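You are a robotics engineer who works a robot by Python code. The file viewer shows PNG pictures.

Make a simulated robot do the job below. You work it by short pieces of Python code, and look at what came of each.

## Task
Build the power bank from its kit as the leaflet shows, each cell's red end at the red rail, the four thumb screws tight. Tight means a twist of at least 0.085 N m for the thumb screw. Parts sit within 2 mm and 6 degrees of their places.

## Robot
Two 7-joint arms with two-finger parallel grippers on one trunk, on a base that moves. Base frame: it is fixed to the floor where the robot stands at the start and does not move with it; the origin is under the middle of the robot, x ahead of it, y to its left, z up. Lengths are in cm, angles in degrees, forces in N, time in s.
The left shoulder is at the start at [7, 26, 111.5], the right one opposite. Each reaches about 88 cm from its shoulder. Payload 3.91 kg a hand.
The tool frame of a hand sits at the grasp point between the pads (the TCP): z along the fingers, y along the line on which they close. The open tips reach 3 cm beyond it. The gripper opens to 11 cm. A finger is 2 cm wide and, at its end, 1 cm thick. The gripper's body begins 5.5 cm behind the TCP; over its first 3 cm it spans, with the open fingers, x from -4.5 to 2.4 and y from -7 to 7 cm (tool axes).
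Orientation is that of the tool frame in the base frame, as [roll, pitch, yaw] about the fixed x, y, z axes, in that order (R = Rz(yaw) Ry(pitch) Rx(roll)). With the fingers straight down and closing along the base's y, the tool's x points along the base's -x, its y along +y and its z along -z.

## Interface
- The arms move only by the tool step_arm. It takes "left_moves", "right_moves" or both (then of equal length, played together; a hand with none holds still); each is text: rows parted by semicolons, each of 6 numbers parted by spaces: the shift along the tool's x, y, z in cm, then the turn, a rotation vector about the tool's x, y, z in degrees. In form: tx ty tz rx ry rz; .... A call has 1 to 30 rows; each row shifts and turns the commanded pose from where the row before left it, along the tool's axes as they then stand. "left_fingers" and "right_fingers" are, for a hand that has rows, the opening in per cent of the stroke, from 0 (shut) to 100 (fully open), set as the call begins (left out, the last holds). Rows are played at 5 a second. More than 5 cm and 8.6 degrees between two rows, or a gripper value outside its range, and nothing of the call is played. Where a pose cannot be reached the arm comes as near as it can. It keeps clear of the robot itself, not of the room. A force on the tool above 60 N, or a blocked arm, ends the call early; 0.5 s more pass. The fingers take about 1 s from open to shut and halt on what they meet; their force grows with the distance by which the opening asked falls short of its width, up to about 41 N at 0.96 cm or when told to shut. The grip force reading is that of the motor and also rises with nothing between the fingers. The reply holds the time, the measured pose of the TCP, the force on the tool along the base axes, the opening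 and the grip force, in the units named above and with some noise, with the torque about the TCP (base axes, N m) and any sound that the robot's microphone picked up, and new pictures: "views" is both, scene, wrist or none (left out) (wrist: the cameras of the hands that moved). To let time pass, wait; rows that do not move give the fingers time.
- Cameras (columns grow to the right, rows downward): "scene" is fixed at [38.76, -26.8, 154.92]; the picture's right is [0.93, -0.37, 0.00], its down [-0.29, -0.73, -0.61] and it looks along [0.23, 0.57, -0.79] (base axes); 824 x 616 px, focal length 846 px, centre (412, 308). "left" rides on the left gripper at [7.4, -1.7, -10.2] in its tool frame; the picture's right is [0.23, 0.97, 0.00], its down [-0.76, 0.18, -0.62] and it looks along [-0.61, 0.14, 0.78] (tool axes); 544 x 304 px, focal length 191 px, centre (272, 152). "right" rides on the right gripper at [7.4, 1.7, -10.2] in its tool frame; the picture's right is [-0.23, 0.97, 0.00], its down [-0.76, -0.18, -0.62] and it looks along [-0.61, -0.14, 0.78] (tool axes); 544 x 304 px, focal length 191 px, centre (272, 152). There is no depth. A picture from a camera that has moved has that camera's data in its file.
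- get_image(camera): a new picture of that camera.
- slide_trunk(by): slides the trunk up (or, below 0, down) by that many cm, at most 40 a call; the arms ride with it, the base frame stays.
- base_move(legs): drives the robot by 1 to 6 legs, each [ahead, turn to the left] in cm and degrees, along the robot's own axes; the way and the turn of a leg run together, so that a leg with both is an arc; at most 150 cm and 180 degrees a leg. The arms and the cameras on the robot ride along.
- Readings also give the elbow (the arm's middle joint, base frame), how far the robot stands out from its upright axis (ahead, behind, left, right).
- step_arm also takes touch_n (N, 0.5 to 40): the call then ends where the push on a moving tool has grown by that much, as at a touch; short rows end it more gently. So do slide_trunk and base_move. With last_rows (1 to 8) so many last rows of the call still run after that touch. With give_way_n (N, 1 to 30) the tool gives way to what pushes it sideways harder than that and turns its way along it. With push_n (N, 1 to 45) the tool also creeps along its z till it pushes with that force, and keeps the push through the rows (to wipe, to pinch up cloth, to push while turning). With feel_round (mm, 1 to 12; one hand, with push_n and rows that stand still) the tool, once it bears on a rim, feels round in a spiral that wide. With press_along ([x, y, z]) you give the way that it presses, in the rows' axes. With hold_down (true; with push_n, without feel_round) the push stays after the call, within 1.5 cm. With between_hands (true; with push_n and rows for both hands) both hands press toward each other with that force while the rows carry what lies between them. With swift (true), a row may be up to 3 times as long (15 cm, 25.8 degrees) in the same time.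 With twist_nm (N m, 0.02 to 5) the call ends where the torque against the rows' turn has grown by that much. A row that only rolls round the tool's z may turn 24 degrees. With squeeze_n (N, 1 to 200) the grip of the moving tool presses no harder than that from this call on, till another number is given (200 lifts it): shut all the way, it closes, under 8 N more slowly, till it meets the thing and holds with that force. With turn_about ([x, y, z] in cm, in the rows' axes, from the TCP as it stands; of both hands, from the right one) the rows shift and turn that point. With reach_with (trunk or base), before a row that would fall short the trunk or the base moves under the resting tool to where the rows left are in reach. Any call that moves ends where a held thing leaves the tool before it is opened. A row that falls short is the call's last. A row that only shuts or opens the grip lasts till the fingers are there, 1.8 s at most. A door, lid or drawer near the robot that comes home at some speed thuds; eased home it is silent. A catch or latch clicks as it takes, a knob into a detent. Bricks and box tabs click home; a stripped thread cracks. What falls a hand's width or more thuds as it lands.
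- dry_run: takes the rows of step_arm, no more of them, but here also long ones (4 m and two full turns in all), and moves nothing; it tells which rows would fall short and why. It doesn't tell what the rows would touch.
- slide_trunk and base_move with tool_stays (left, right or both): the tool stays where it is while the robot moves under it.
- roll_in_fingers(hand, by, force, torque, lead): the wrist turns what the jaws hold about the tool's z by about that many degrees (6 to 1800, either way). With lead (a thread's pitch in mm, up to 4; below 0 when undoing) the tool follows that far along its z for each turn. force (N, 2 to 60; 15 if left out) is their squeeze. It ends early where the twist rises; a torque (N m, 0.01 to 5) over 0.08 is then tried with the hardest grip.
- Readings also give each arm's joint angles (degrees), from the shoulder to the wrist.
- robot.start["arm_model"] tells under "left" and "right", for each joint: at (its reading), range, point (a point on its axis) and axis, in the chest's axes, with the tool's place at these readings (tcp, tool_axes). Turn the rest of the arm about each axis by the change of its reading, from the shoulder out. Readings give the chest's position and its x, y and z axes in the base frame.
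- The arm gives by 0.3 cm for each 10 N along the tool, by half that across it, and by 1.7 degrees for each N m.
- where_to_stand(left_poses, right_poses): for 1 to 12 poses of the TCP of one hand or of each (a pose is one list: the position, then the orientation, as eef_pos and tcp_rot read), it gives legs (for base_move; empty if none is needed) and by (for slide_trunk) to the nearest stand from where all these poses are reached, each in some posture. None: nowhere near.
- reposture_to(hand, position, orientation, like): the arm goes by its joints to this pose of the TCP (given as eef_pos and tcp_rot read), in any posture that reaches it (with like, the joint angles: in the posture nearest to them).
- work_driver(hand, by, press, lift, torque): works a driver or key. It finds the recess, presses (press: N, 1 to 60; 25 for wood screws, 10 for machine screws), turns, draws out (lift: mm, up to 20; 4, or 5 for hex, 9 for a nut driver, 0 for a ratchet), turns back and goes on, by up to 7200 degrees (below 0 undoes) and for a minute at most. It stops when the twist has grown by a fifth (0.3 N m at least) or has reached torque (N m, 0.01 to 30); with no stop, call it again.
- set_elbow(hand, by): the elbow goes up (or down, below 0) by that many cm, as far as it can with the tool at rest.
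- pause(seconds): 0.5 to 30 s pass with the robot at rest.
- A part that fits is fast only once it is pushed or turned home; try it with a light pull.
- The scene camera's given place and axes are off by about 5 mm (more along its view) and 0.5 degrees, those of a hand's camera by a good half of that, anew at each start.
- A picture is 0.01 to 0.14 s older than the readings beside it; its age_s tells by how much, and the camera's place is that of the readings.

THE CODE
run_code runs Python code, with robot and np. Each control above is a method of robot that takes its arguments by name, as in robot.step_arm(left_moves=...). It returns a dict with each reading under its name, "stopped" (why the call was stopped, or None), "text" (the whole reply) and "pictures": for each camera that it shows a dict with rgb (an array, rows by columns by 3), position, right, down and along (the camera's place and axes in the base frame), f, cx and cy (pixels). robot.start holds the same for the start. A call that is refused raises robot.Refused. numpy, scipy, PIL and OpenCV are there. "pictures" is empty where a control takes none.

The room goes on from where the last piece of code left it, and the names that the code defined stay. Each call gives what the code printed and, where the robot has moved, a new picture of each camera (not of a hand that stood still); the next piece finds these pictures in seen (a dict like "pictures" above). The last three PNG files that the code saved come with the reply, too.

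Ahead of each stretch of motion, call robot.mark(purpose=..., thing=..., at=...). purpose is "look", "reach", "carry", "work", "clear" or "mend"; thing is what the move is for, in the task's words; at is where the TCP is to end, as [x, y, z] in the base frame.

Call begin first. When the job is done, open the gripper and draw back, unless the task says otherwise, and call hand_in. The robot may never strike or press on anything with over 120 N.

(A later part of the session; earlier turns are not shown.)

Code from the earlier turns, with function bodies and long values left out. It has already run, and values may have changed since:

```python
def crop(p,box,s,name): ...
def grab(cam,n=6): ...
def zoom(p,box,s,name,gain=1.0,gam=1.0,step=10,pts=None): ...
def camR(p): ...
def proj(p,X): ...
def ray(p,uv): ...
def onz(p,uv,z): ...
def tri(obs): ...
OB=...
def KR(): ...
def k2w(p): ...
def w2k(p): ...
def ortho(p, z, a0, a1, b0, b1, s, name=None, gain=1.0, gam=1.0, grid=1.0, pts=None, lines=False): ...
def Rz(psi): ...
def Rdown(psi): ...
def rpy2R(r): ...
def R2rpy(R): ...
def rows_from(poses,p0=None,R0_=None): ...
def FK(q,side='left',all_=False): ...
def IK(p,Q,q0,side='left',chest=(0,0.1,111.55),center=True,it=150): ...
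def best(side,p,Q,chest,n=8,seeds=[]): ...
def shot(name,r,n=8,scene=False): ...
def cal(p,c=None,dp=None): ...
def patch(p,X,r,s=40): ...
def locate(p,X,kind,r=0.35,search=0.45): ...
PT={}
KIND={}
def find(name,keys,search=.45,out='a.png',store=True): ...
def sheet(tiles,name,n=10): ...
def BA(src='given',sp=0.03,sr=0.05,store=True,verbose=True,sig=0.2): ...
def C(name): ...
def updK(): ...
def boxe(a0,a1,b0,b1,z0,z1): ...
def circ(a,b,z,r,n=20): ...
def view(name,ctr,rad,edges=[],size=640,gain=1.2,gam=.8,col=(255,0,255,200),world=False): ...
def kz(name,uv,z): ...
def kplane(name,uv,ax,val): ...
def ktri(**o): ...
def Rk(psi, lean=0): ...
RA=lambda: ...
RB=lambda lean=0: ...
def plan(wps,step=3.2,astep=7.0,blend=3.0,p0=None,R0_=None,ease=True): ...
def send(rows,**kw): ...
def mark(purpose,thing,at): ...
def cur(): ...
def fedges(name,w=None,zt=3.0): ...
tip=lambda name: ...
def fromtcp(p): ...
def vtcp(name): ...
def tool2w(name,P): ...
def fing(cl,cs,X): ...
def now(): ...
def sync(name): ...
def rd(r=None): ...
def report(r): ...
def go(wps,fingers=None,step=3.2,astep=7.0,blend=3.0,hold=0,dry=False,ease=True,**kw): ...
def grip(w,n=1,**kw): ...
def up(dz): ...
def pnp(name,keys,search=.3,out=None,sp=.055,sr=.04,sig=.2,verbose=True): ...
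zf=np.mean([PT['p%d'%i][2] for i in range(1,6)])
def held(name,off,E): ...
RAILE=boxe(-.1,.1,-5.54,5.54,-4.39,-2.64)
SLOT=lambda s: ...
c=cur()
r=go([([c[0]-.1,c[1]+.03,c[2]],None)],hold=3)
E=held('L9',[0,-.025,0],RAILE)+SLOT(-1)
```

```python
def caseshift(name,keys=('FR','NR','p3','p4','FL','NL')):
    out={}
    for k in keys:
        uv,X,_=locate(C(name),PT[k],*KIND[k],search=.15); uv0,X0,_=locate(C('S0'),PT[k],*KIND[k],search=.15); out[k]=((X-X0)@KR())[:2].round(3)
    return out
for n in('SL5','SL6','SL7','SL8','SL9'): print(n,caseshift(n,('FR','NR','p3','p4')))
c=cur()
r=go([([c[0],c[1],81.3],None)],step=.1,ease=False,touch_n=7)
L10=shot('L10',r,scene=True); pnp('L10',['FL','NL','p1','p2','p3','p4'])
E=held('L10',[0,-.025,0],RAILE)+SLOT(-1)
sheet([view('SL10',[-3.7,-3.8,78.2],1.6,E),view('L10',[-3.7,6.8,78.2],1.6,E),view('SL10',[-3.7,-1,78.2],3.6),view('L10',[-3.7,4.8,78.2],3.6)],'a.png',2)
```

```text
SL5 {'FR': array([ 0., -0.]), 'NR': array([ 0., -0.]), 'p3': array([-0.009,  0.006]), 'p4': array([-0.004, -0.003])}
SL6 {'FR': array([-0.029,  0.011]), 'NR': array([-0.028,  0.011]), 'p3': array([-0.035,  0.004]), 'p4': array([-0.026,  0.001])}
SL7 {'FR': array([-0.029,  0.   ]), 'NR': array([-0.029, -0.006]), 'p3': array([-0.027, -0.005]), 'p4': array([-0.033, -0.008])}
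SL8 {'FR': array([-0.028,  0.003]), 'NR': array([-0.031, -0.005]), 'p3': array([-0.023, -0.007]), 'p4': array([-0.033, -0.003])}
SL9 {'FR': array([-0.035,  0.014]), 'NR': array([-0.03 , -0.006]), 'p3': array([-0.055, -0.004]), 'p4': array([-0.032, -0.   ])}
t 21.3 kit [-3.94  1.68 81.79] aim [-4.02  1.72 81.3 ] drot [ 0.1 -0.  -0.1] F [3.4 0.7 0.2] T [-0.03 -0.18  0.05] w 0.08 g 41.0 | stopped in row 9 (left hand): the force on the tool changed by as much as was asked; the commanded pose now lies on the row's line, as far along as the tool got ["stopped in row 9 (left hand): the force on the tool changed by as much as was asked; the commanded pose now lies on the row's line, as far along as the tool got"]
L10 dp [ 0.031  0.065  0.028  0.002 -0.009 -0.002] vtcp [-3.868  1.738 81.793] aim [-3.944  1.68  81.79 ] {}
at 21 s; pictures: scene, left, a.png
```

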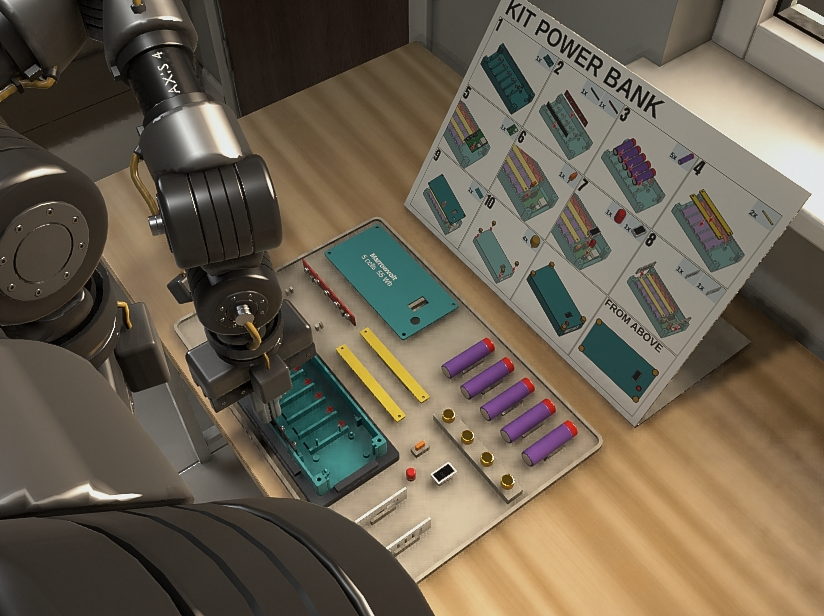

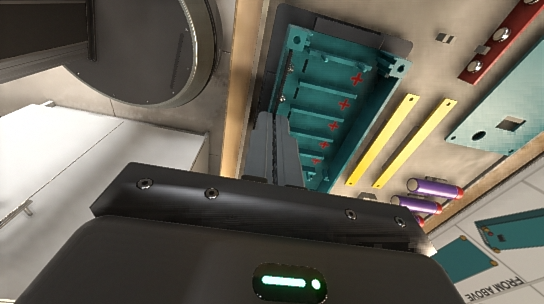

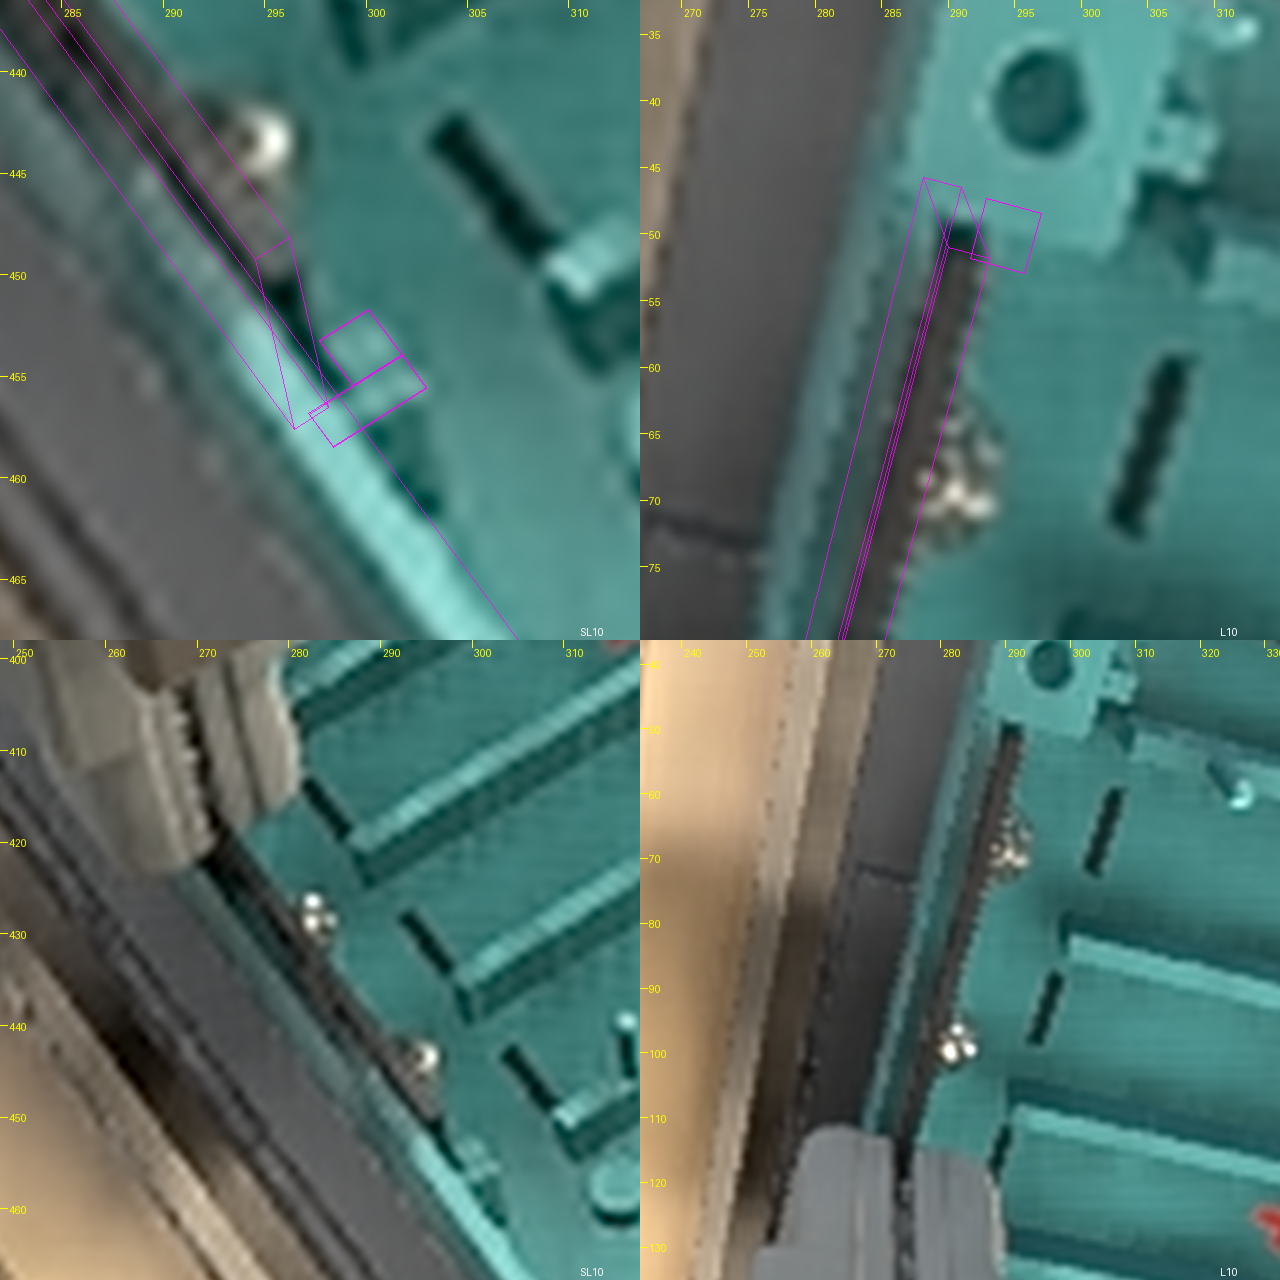

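```python
sync('L10')
mark('clear','black rail',[-3.87,1.7,82])
r=grip(0.8,2)
L11=shot('L11',r,scene=True); pnp('L11',['FL','NL','p1','p2','p3','p4'])
def railE(s,dz=0): return boxe(s*3.73,s*3.93,1.655-5.54,1.655+5.54,zf+dz,zf+1.75+dz)
E=railE(-1)
sheet([view('SL11',[-3.7,-1,78.2],3.6,E),view('L11',[-3.7,4.8,78.2],3.6,E),view('SL11',[-3.7,-1,78.2],3.6),view('L11',[-3.7,4.8,78.2],3.6)],'a.png',2)
```

```text
t 22.3 kit [-4.2   1.58 81.79] aim [-3.87  1.74 81.79] drot [ 0.1 -0.  -0.1] F [ 0.4 -0.3 -0.8] T [-0.    0.02  0.01] w 0.79 g 0.1 | None ['left_mean force: [0.51, 0.24, 0.39]']
L11 dp [ 0.066  0.14   0.025  0.014 -0.014  0.012] vtcp [-4.029  1.72  81.813] aim [-3.868  1.738 81.793] {}
at 22 s; pictures: scene, left, a.png
```

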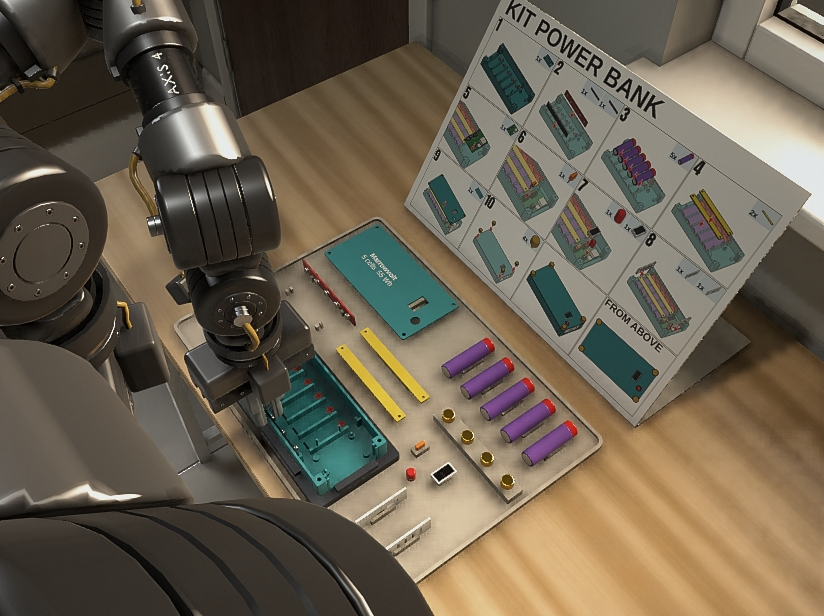

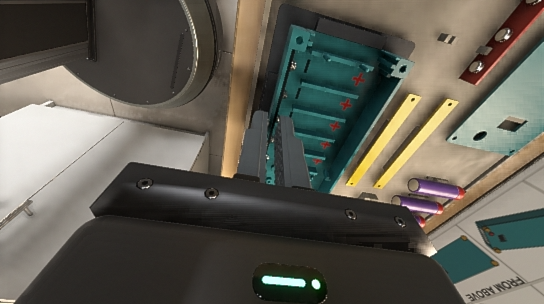

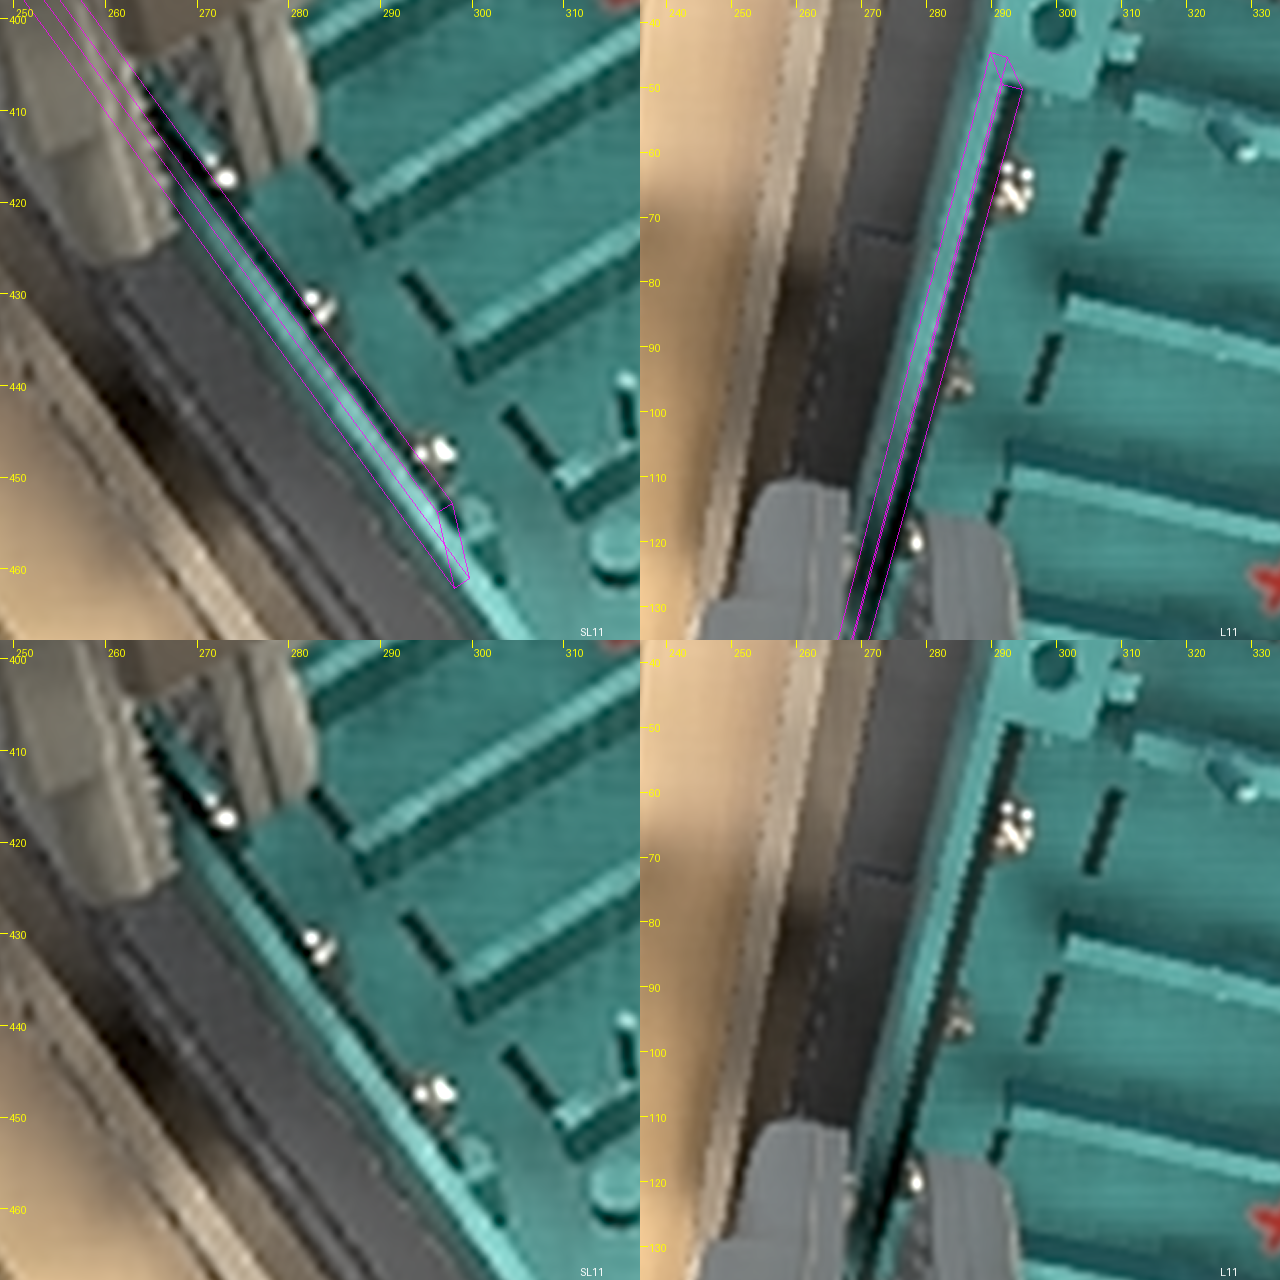

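```python
for k in OB:
    for n in('L6','L7','L8','L9','L10','L11'): OB[k].pop(n,None)
print('red L top',ktri(S0=(302.6,258.9),L2=(330.0,54.0)))
print('red L bot',ktri(S0=(303.5,268.7),L2=(325.2,49.8)))
print('red R top/bot',kplane('S0',(353.7,316.0),1,8.02),kplane('S0',(355.2,325.9),1,8.02))
E=boxe(10.98,11.18,8.03,19.11,75.3,77.05)
sheet([view('L4',[11,17,76.2],3,E),view('SL11',[11,10,76],3,E),view('L5',[11,9,76],3,E),view('SL11',[11,17.5,76],3,E)],'a.png',2)
```

```text
red L top (array([11.03 , 19.131, 77.043]), np.float64(0.4))
red L bot (array([10.986, 19.119, 75.299]), np.float64(0.2))
red R top/bot [11.088  8.02  77.11 ] [11.164  8.02  75.147]
at 22 s; pictures: a.png
```

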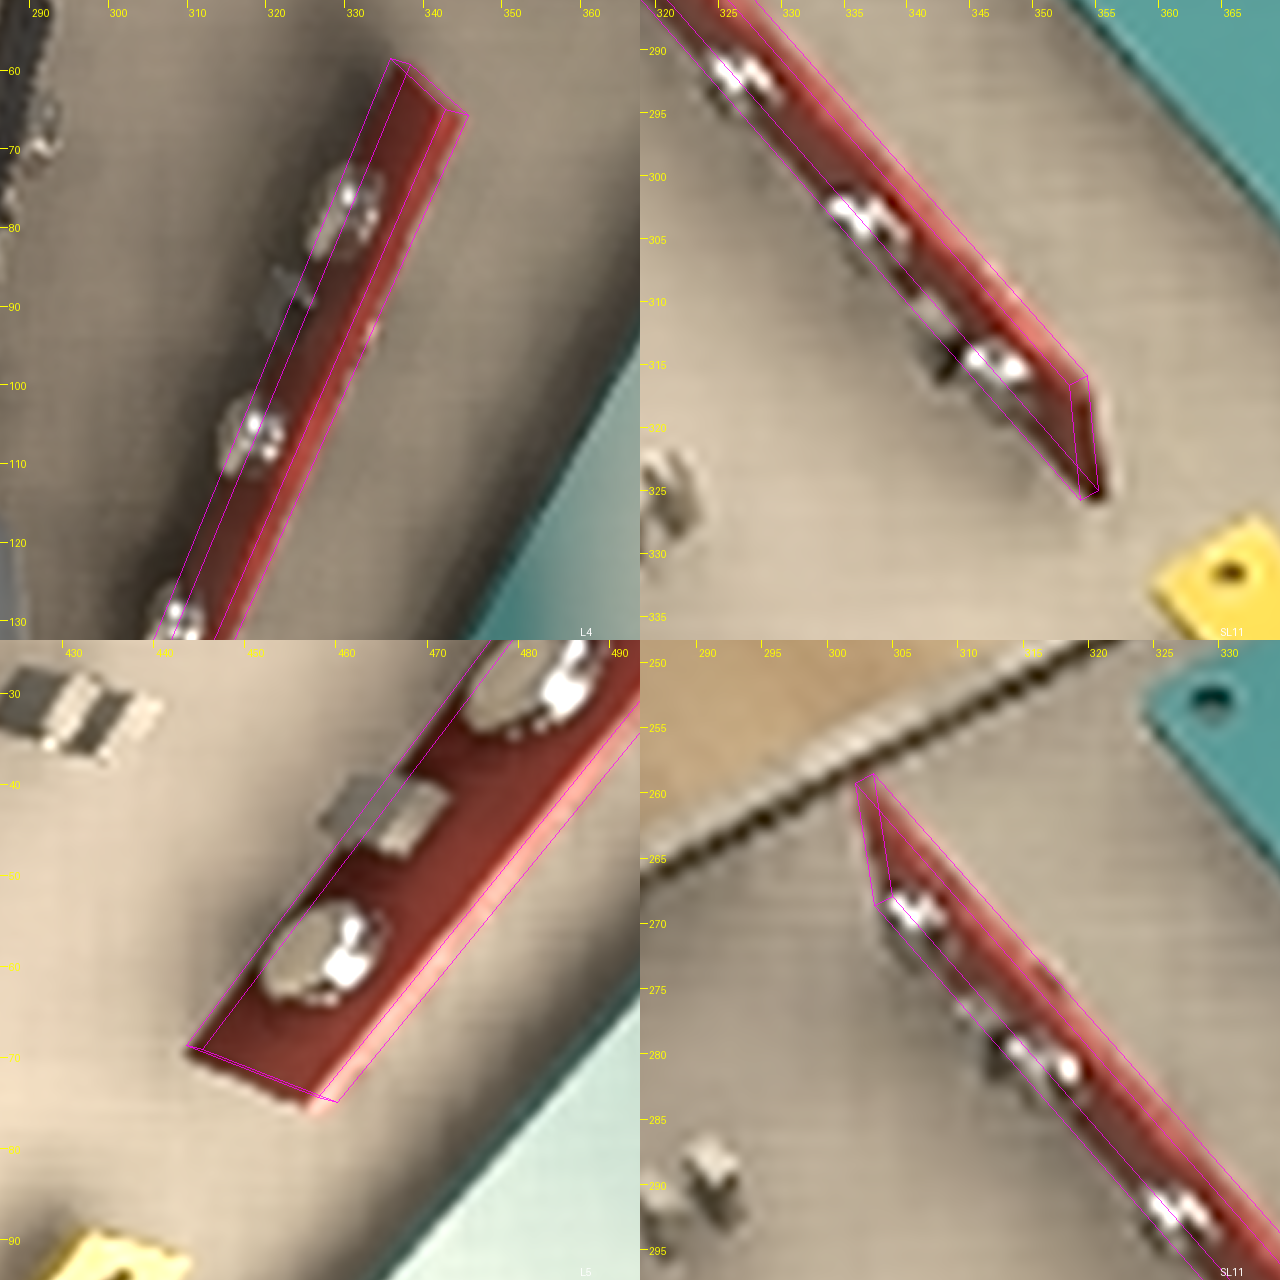

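```python
sync('L11'); c=cur()
mark('reach','red rail',[11.08,13.56,79.72])
r=go([([c[0],c[1],84.3],None),([11.08,13.56,83.3],None),([11.08,13.56,79.74],None)],fingers=1.3,blend=2.2,step=3.0,hold=1)
L12=shot('L12',r); pnp('L12',['lidNL','bF','lidFL'])
E=[tuple(k2w(e)) for e in boxe(10.98,11.18,8.01,19.11,75.3,77.05)]
sheet([view('L12',tool2w('L12',[2.5,0,3]),4,fedges('L12')+E,world=True,gain=1.5,gam=.7),view('L12',tool2w('L12',[2.5,0,3]),4,world=True,gain=1.5,gam=.7)],'a.png',2)
```

```text
t 25.0 kit [11.23 13.42 79.53] aim [11.08 13.56 79.74] drot [ 0.1  0.1 -0.1] F [0.7 0.6 0.3] T [-0.04  0.02  0.  ] w 1.32 g 0.0 | None []
L12 dp [-0.014 -0.004 -0.004  0.006 -0.016 -0.019] vtcp [11.201 13.48  79.569] aim [11.08 13.56 79.74] {}
at 25 s; pictures: scene, left, a.png
```

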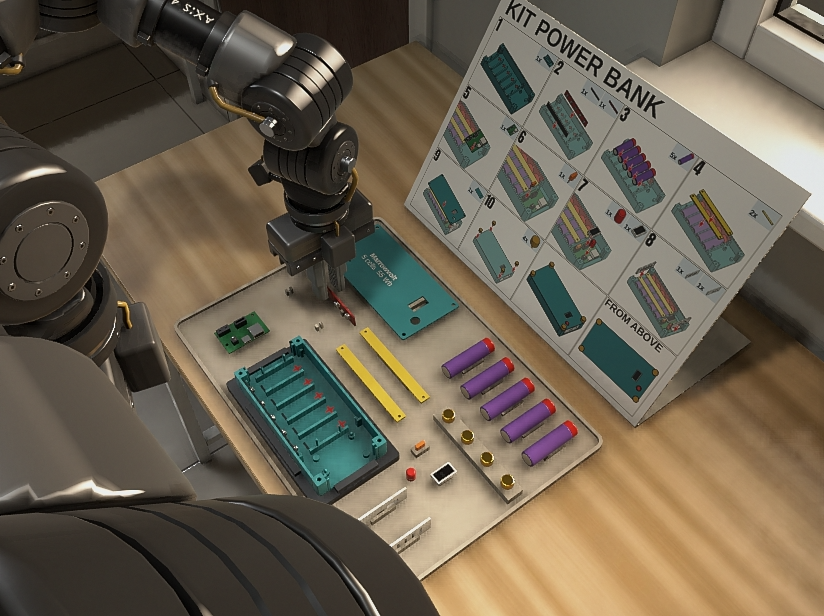

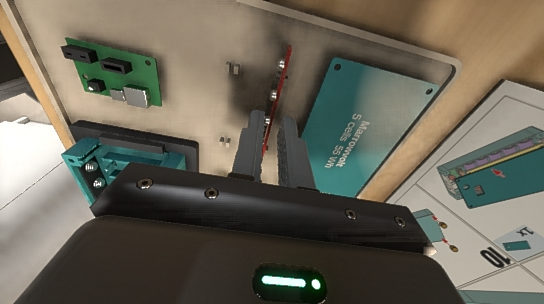

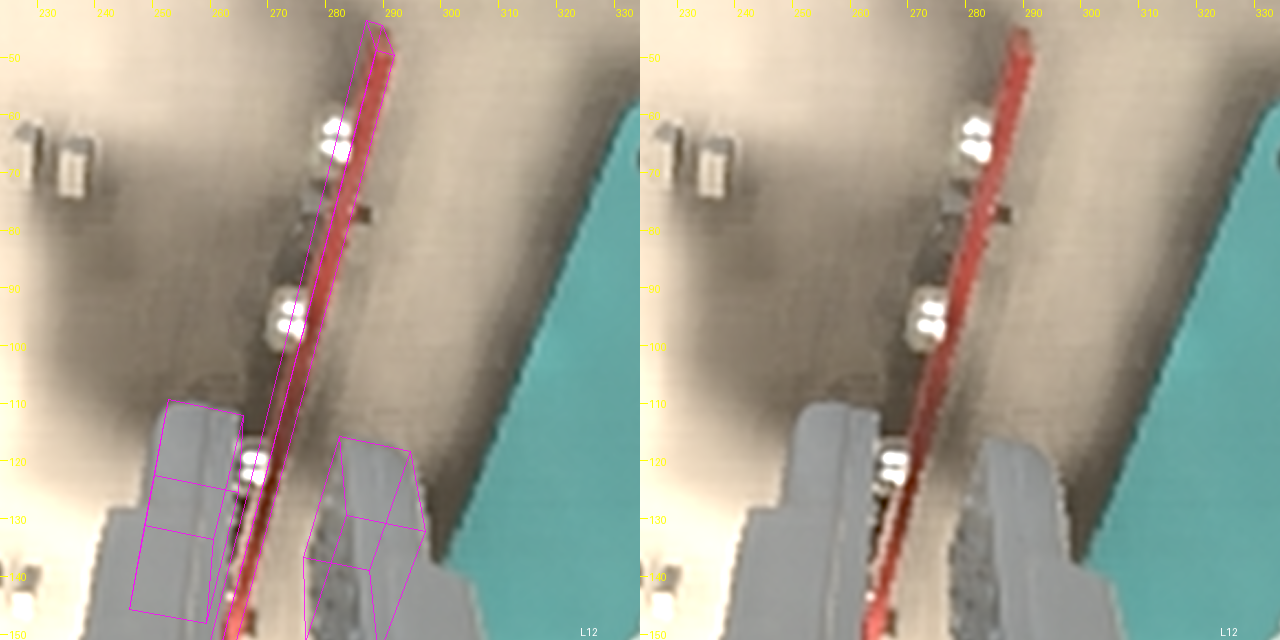

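```python
sync('L12')
r=go([([11.07,13.55,79.73],RA())])
r=grip(0)
L13=shot('L13',r); pnp('L13',['lidNL','bF','lidFL'])
mark('carry','red rail',[3.83,1.66,81.8])
c=cur()
r=go([([c[0],c[1],84.8],None),([3.62,1.6,84.8],None),([3.62,1.6,83.4],None)],blend=2.5,step=2.6,hold=1)
L14=shot('L14',r,scene=True); pnp('L14',['FL','NL','p1','p2'],out='b.png')
E=held('L14',[0,0,0],boxe(-.1,.1,-5.54,5.54,-4.41,-2.66))+SLOT(1)
sheet([view('SL14',[3.7,-3.8,79],2,E),view('L14',[3.7,6.8,79],2,E),view('SL14',[3.7,-3.8,79],2),view('L14',[3.7,6.8,79],2)],'a.png',2)
```

```text
t 25.5 kit [11.08 13.52 79.72] aim [11.07 13.55 79.73] drot [ 0.1 -0.  -0.1] F [ 0.5 -0.1 -0.4] T [ 0.02  0.04 -0.01] w 1.32 g 0.1 | None []
t 26.1 kit [11.01 13.42 79.72] aim [11.07 13.55 79.73] drot [ 0.1 -0.  -0.1] F [1.3 0.6 0.2] T [-0.01 -0.06  0.02] w 0.09 g 40.7 | None ['left_mean force: [0.11, 0.21, 0.32]']
L13 dp [ 0.068 -0.02   0.002  0.001 -0.019 -0.013] vtcp [11.097 13.481 79.726] aim [11.07 13.55 79.73] {'lidFL': (np.float64(0.0), np.float64(0.4))}
t 28.5 kit [ 3.49  1.53 83.7 ] aim [ 3.62  1.6  83.4 ] drot [ 0.1 -0.  -0.1] F [ 0.4  0.3 -0.1] T [-0.02 -0.03  0.  ] w 0.08 g 41.4 | None []
L14 dp [ 0.045  0.06   0.013  0.009 -0.004 -0.001] vtcp [ 3.569  1.607 83.64 ] aim [ 3.62  1.6  83.4 ] {}
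at 28 s; pictures: scene, left, b.png, a.png
```

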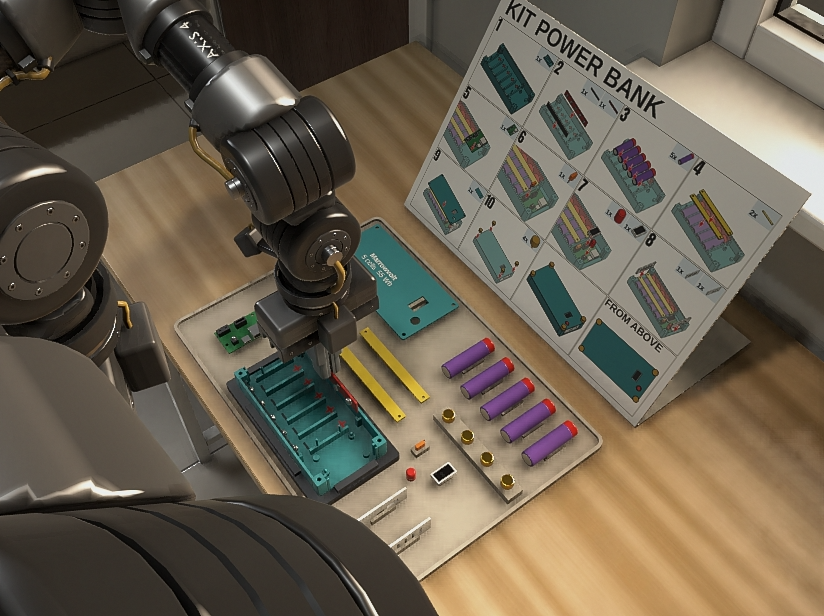

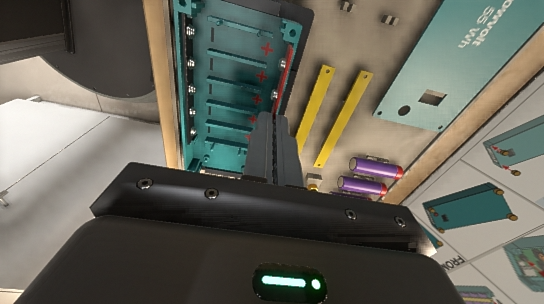

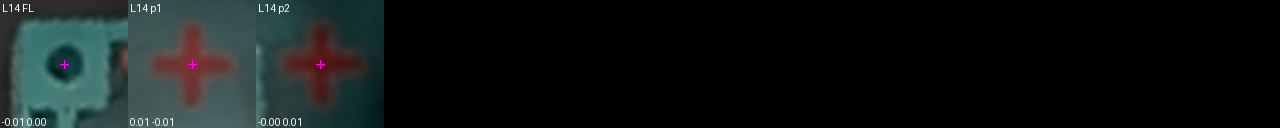

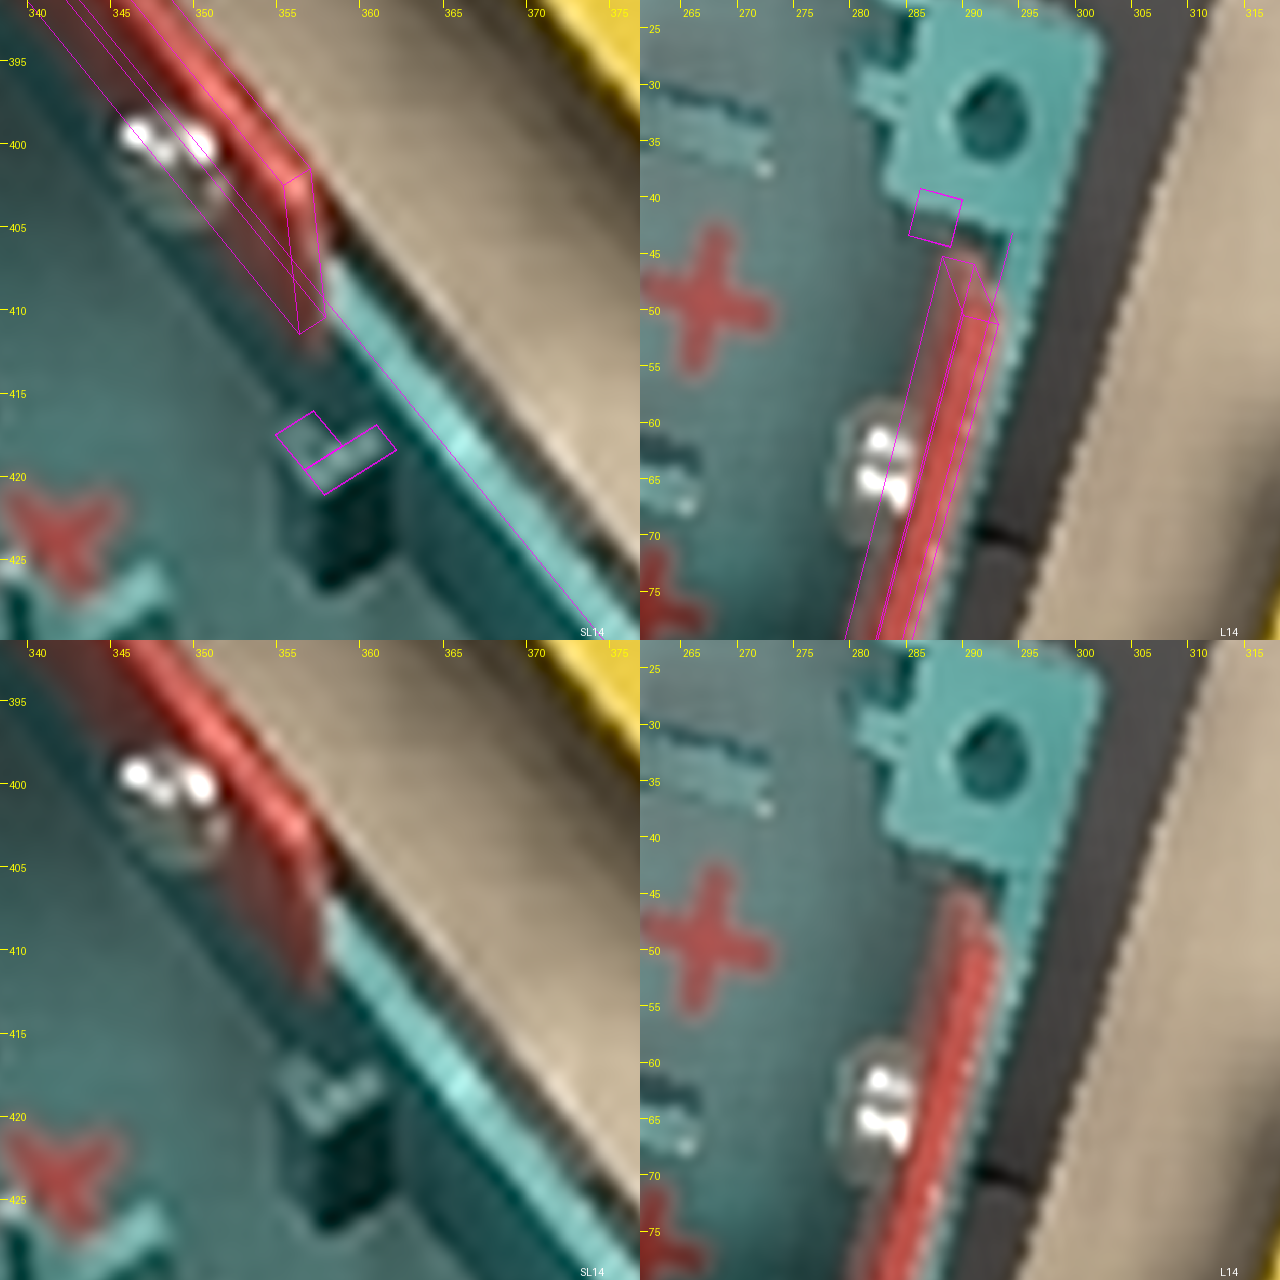

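```python
sync('L14')
r=go([([3.70,1.62,82.75],RA()),([3.93,1.62,82.35],RA())],step=.5,blend=.2,hold=1)
L15=shot('L15',r,n=4); pnp('L15',['FL','p1','p2'])
c=cur(); db=1.62-w2k(vtcp('L15')[0])[1]
r=go([([c[0],c[1]+db,82.25],None),([c[0],c[1]+db,81.45],None)],step=.12,blend=.01,ease=False,touch_n=6)
L16=shot('L16',r,scene=True); pnp('L16',['FL','p1','p2'])
E=held('L16',[0,0.03,0],boxe(-.1,.1,-5.57,5.57,-4.43,-2.66))+SLOT(1)
sheet([view('SL16',[3.7,-3.8,78],2,E),view('L16',[3.7,6.8,78],2,E),view('SL16',[3.7,-3.8,78],2),view('L16',[3.7,6.8,78],2)],'a.png',2)
```

```text
t 29.7 kit [ 3.8   1.52 82.43] aim [ 3.93  1.62 82.35] drot [-0.1  0.1  0. ] F [-3.3 -0.2  2.2] T [-0.1   0.14  0.  ] w 0.08 g 41.4 | None []
L15 dp [ 0.017  0.069  0.002  0.007 -0.007  0.008] vtcp [ 3.836  1.628 82.395] aim [ 3.93  1.62 82.35] {}
t 32.1 kit [ 3.83  1.59 81.84] aim [ 3.93  1.61 81.45] drot [-0.  -0.1 -0.1] F [0.1 0.9 0.3] T [0.01 0.03 0.01] w 0.08 g 40.9 | stopped in row 8 (left hand): the force on the tool changed by as much as was asked; the commanded pose now lies on the row's line, as far along as the tool got ["stopped in row 8 (left hand): the force on the tool changed by as much as was asked; the commanded pose now lies on the row's line, as far along as the tool got"]
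L16 dp [-0.036  0.008  0.042 -0.005  0.004 -0.   ] vtcp [ 3.806  1.636 81.801] aim [ 3.826  1.589 81.84 ] {'p2': (np.float64(-0.2), np.float64(0.4))}
at 32 s; pictures: scene, left, a.png
```

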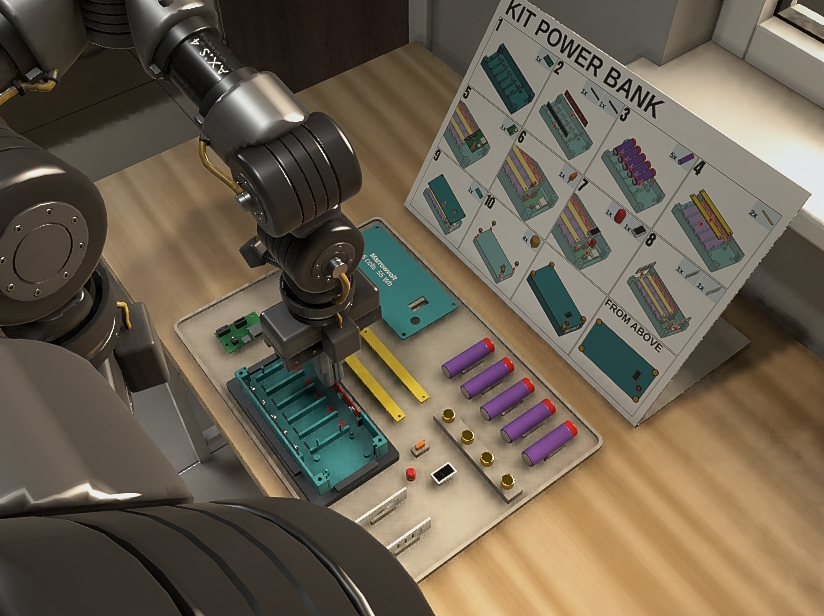

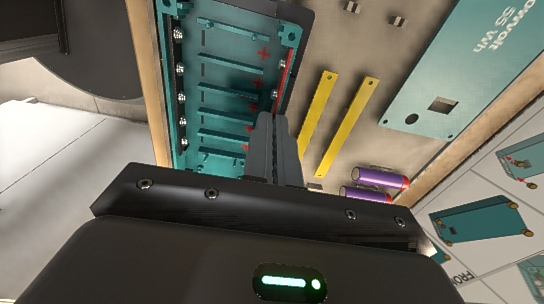

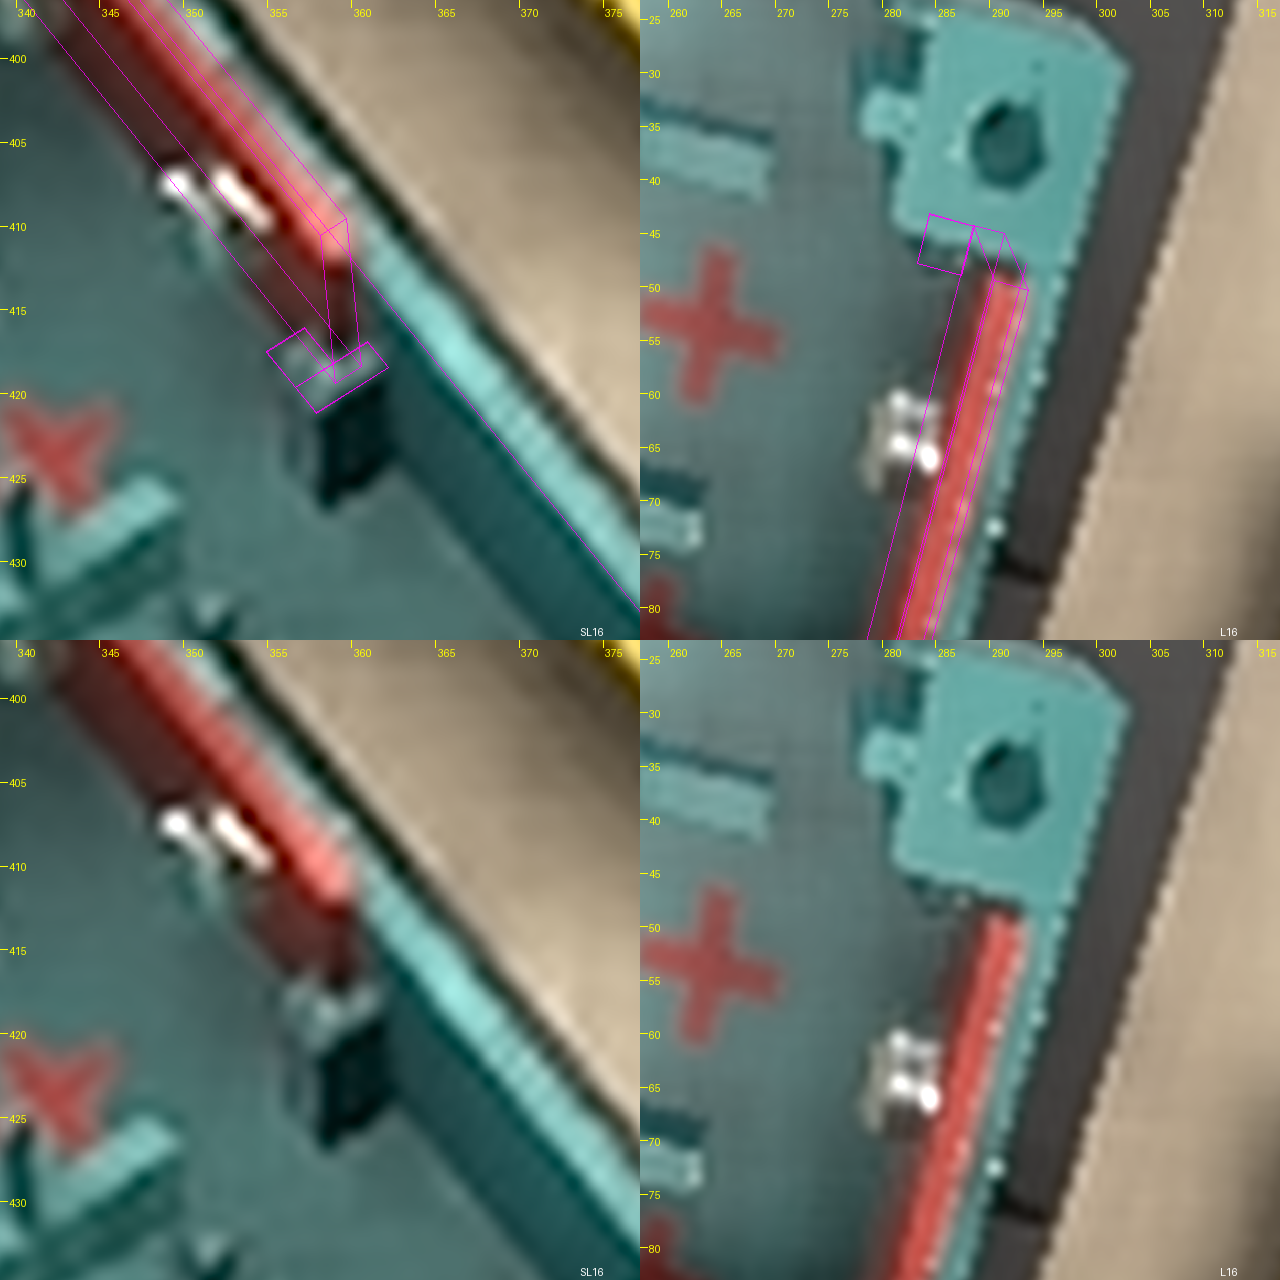

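```python
sync('L16')
mark('clear','red rail',[3.81,1.63,81.8])
r=grip(0.8,2)
L17=shot('L17',r,scene=True); pnp('L17',['FL','p1','p2'])
E=boxe(3.73,3.93,1.655-5.57,1.655+5.57,zf,zf+1.77)
sheet([view('SL17',[3.7,-1,78.2],3.6,E),view('L17',[3.7,4.8,78.2],3.6,E),view('SL17',[3.7,-1,78.2],3.6),view('L17',[-3.7,1.8,77.2],6)],'a.png',2)
def cyl(a0,a1,b,z,r,n=24):
    E=[]
    for a in(a0,a1):
        V=[[a,b+r*np.cos(t),z+r*np.sin(t)] for t in np.linspace(0,2*np.pi,n+1)]; E+=list(zip(V[:-1],V[1:]))
    return E
CB=[-4.35,-7.7,-11.05,-14.4,-17.75]
E=sum([cyl(15.35,21.85,b,76.22,.92) for b in CB],[])
sheet([view('SL17',[18.6,-6,76.2],5,E,size=760,gain=1.1),view('SL17',[18.6,-16,76.2],5,E,size=760,gain=1.1),view('L14',[18.6,-6,76.2],5,E,size=760,gain=1.1),view('L1',[18.6,-6,76.2],5,E,size=760,gain=1.1)],'b.png',2)
```

```text
t 33.0 kit [ 3.86  1.53 81.77] aim [ 3.81  1.64 81.8 ] drot [-0.  -0.  -0.1] F [0.4 0.1 0.6] T [ 0.02 -0.04  0.02] w 0.84 g 0.1 | None ['left_mean force: [-0.02, -0.02, 0.24]']
L17 dp [-0.016  0.011  0.051 -0.003  0.004 -0.004] vtcp [ 3.902  1.575 81.739] aim [ 3.806  1.636 81.801] {}
at 33 s; pictures: scene, left, a.png, b.png
```

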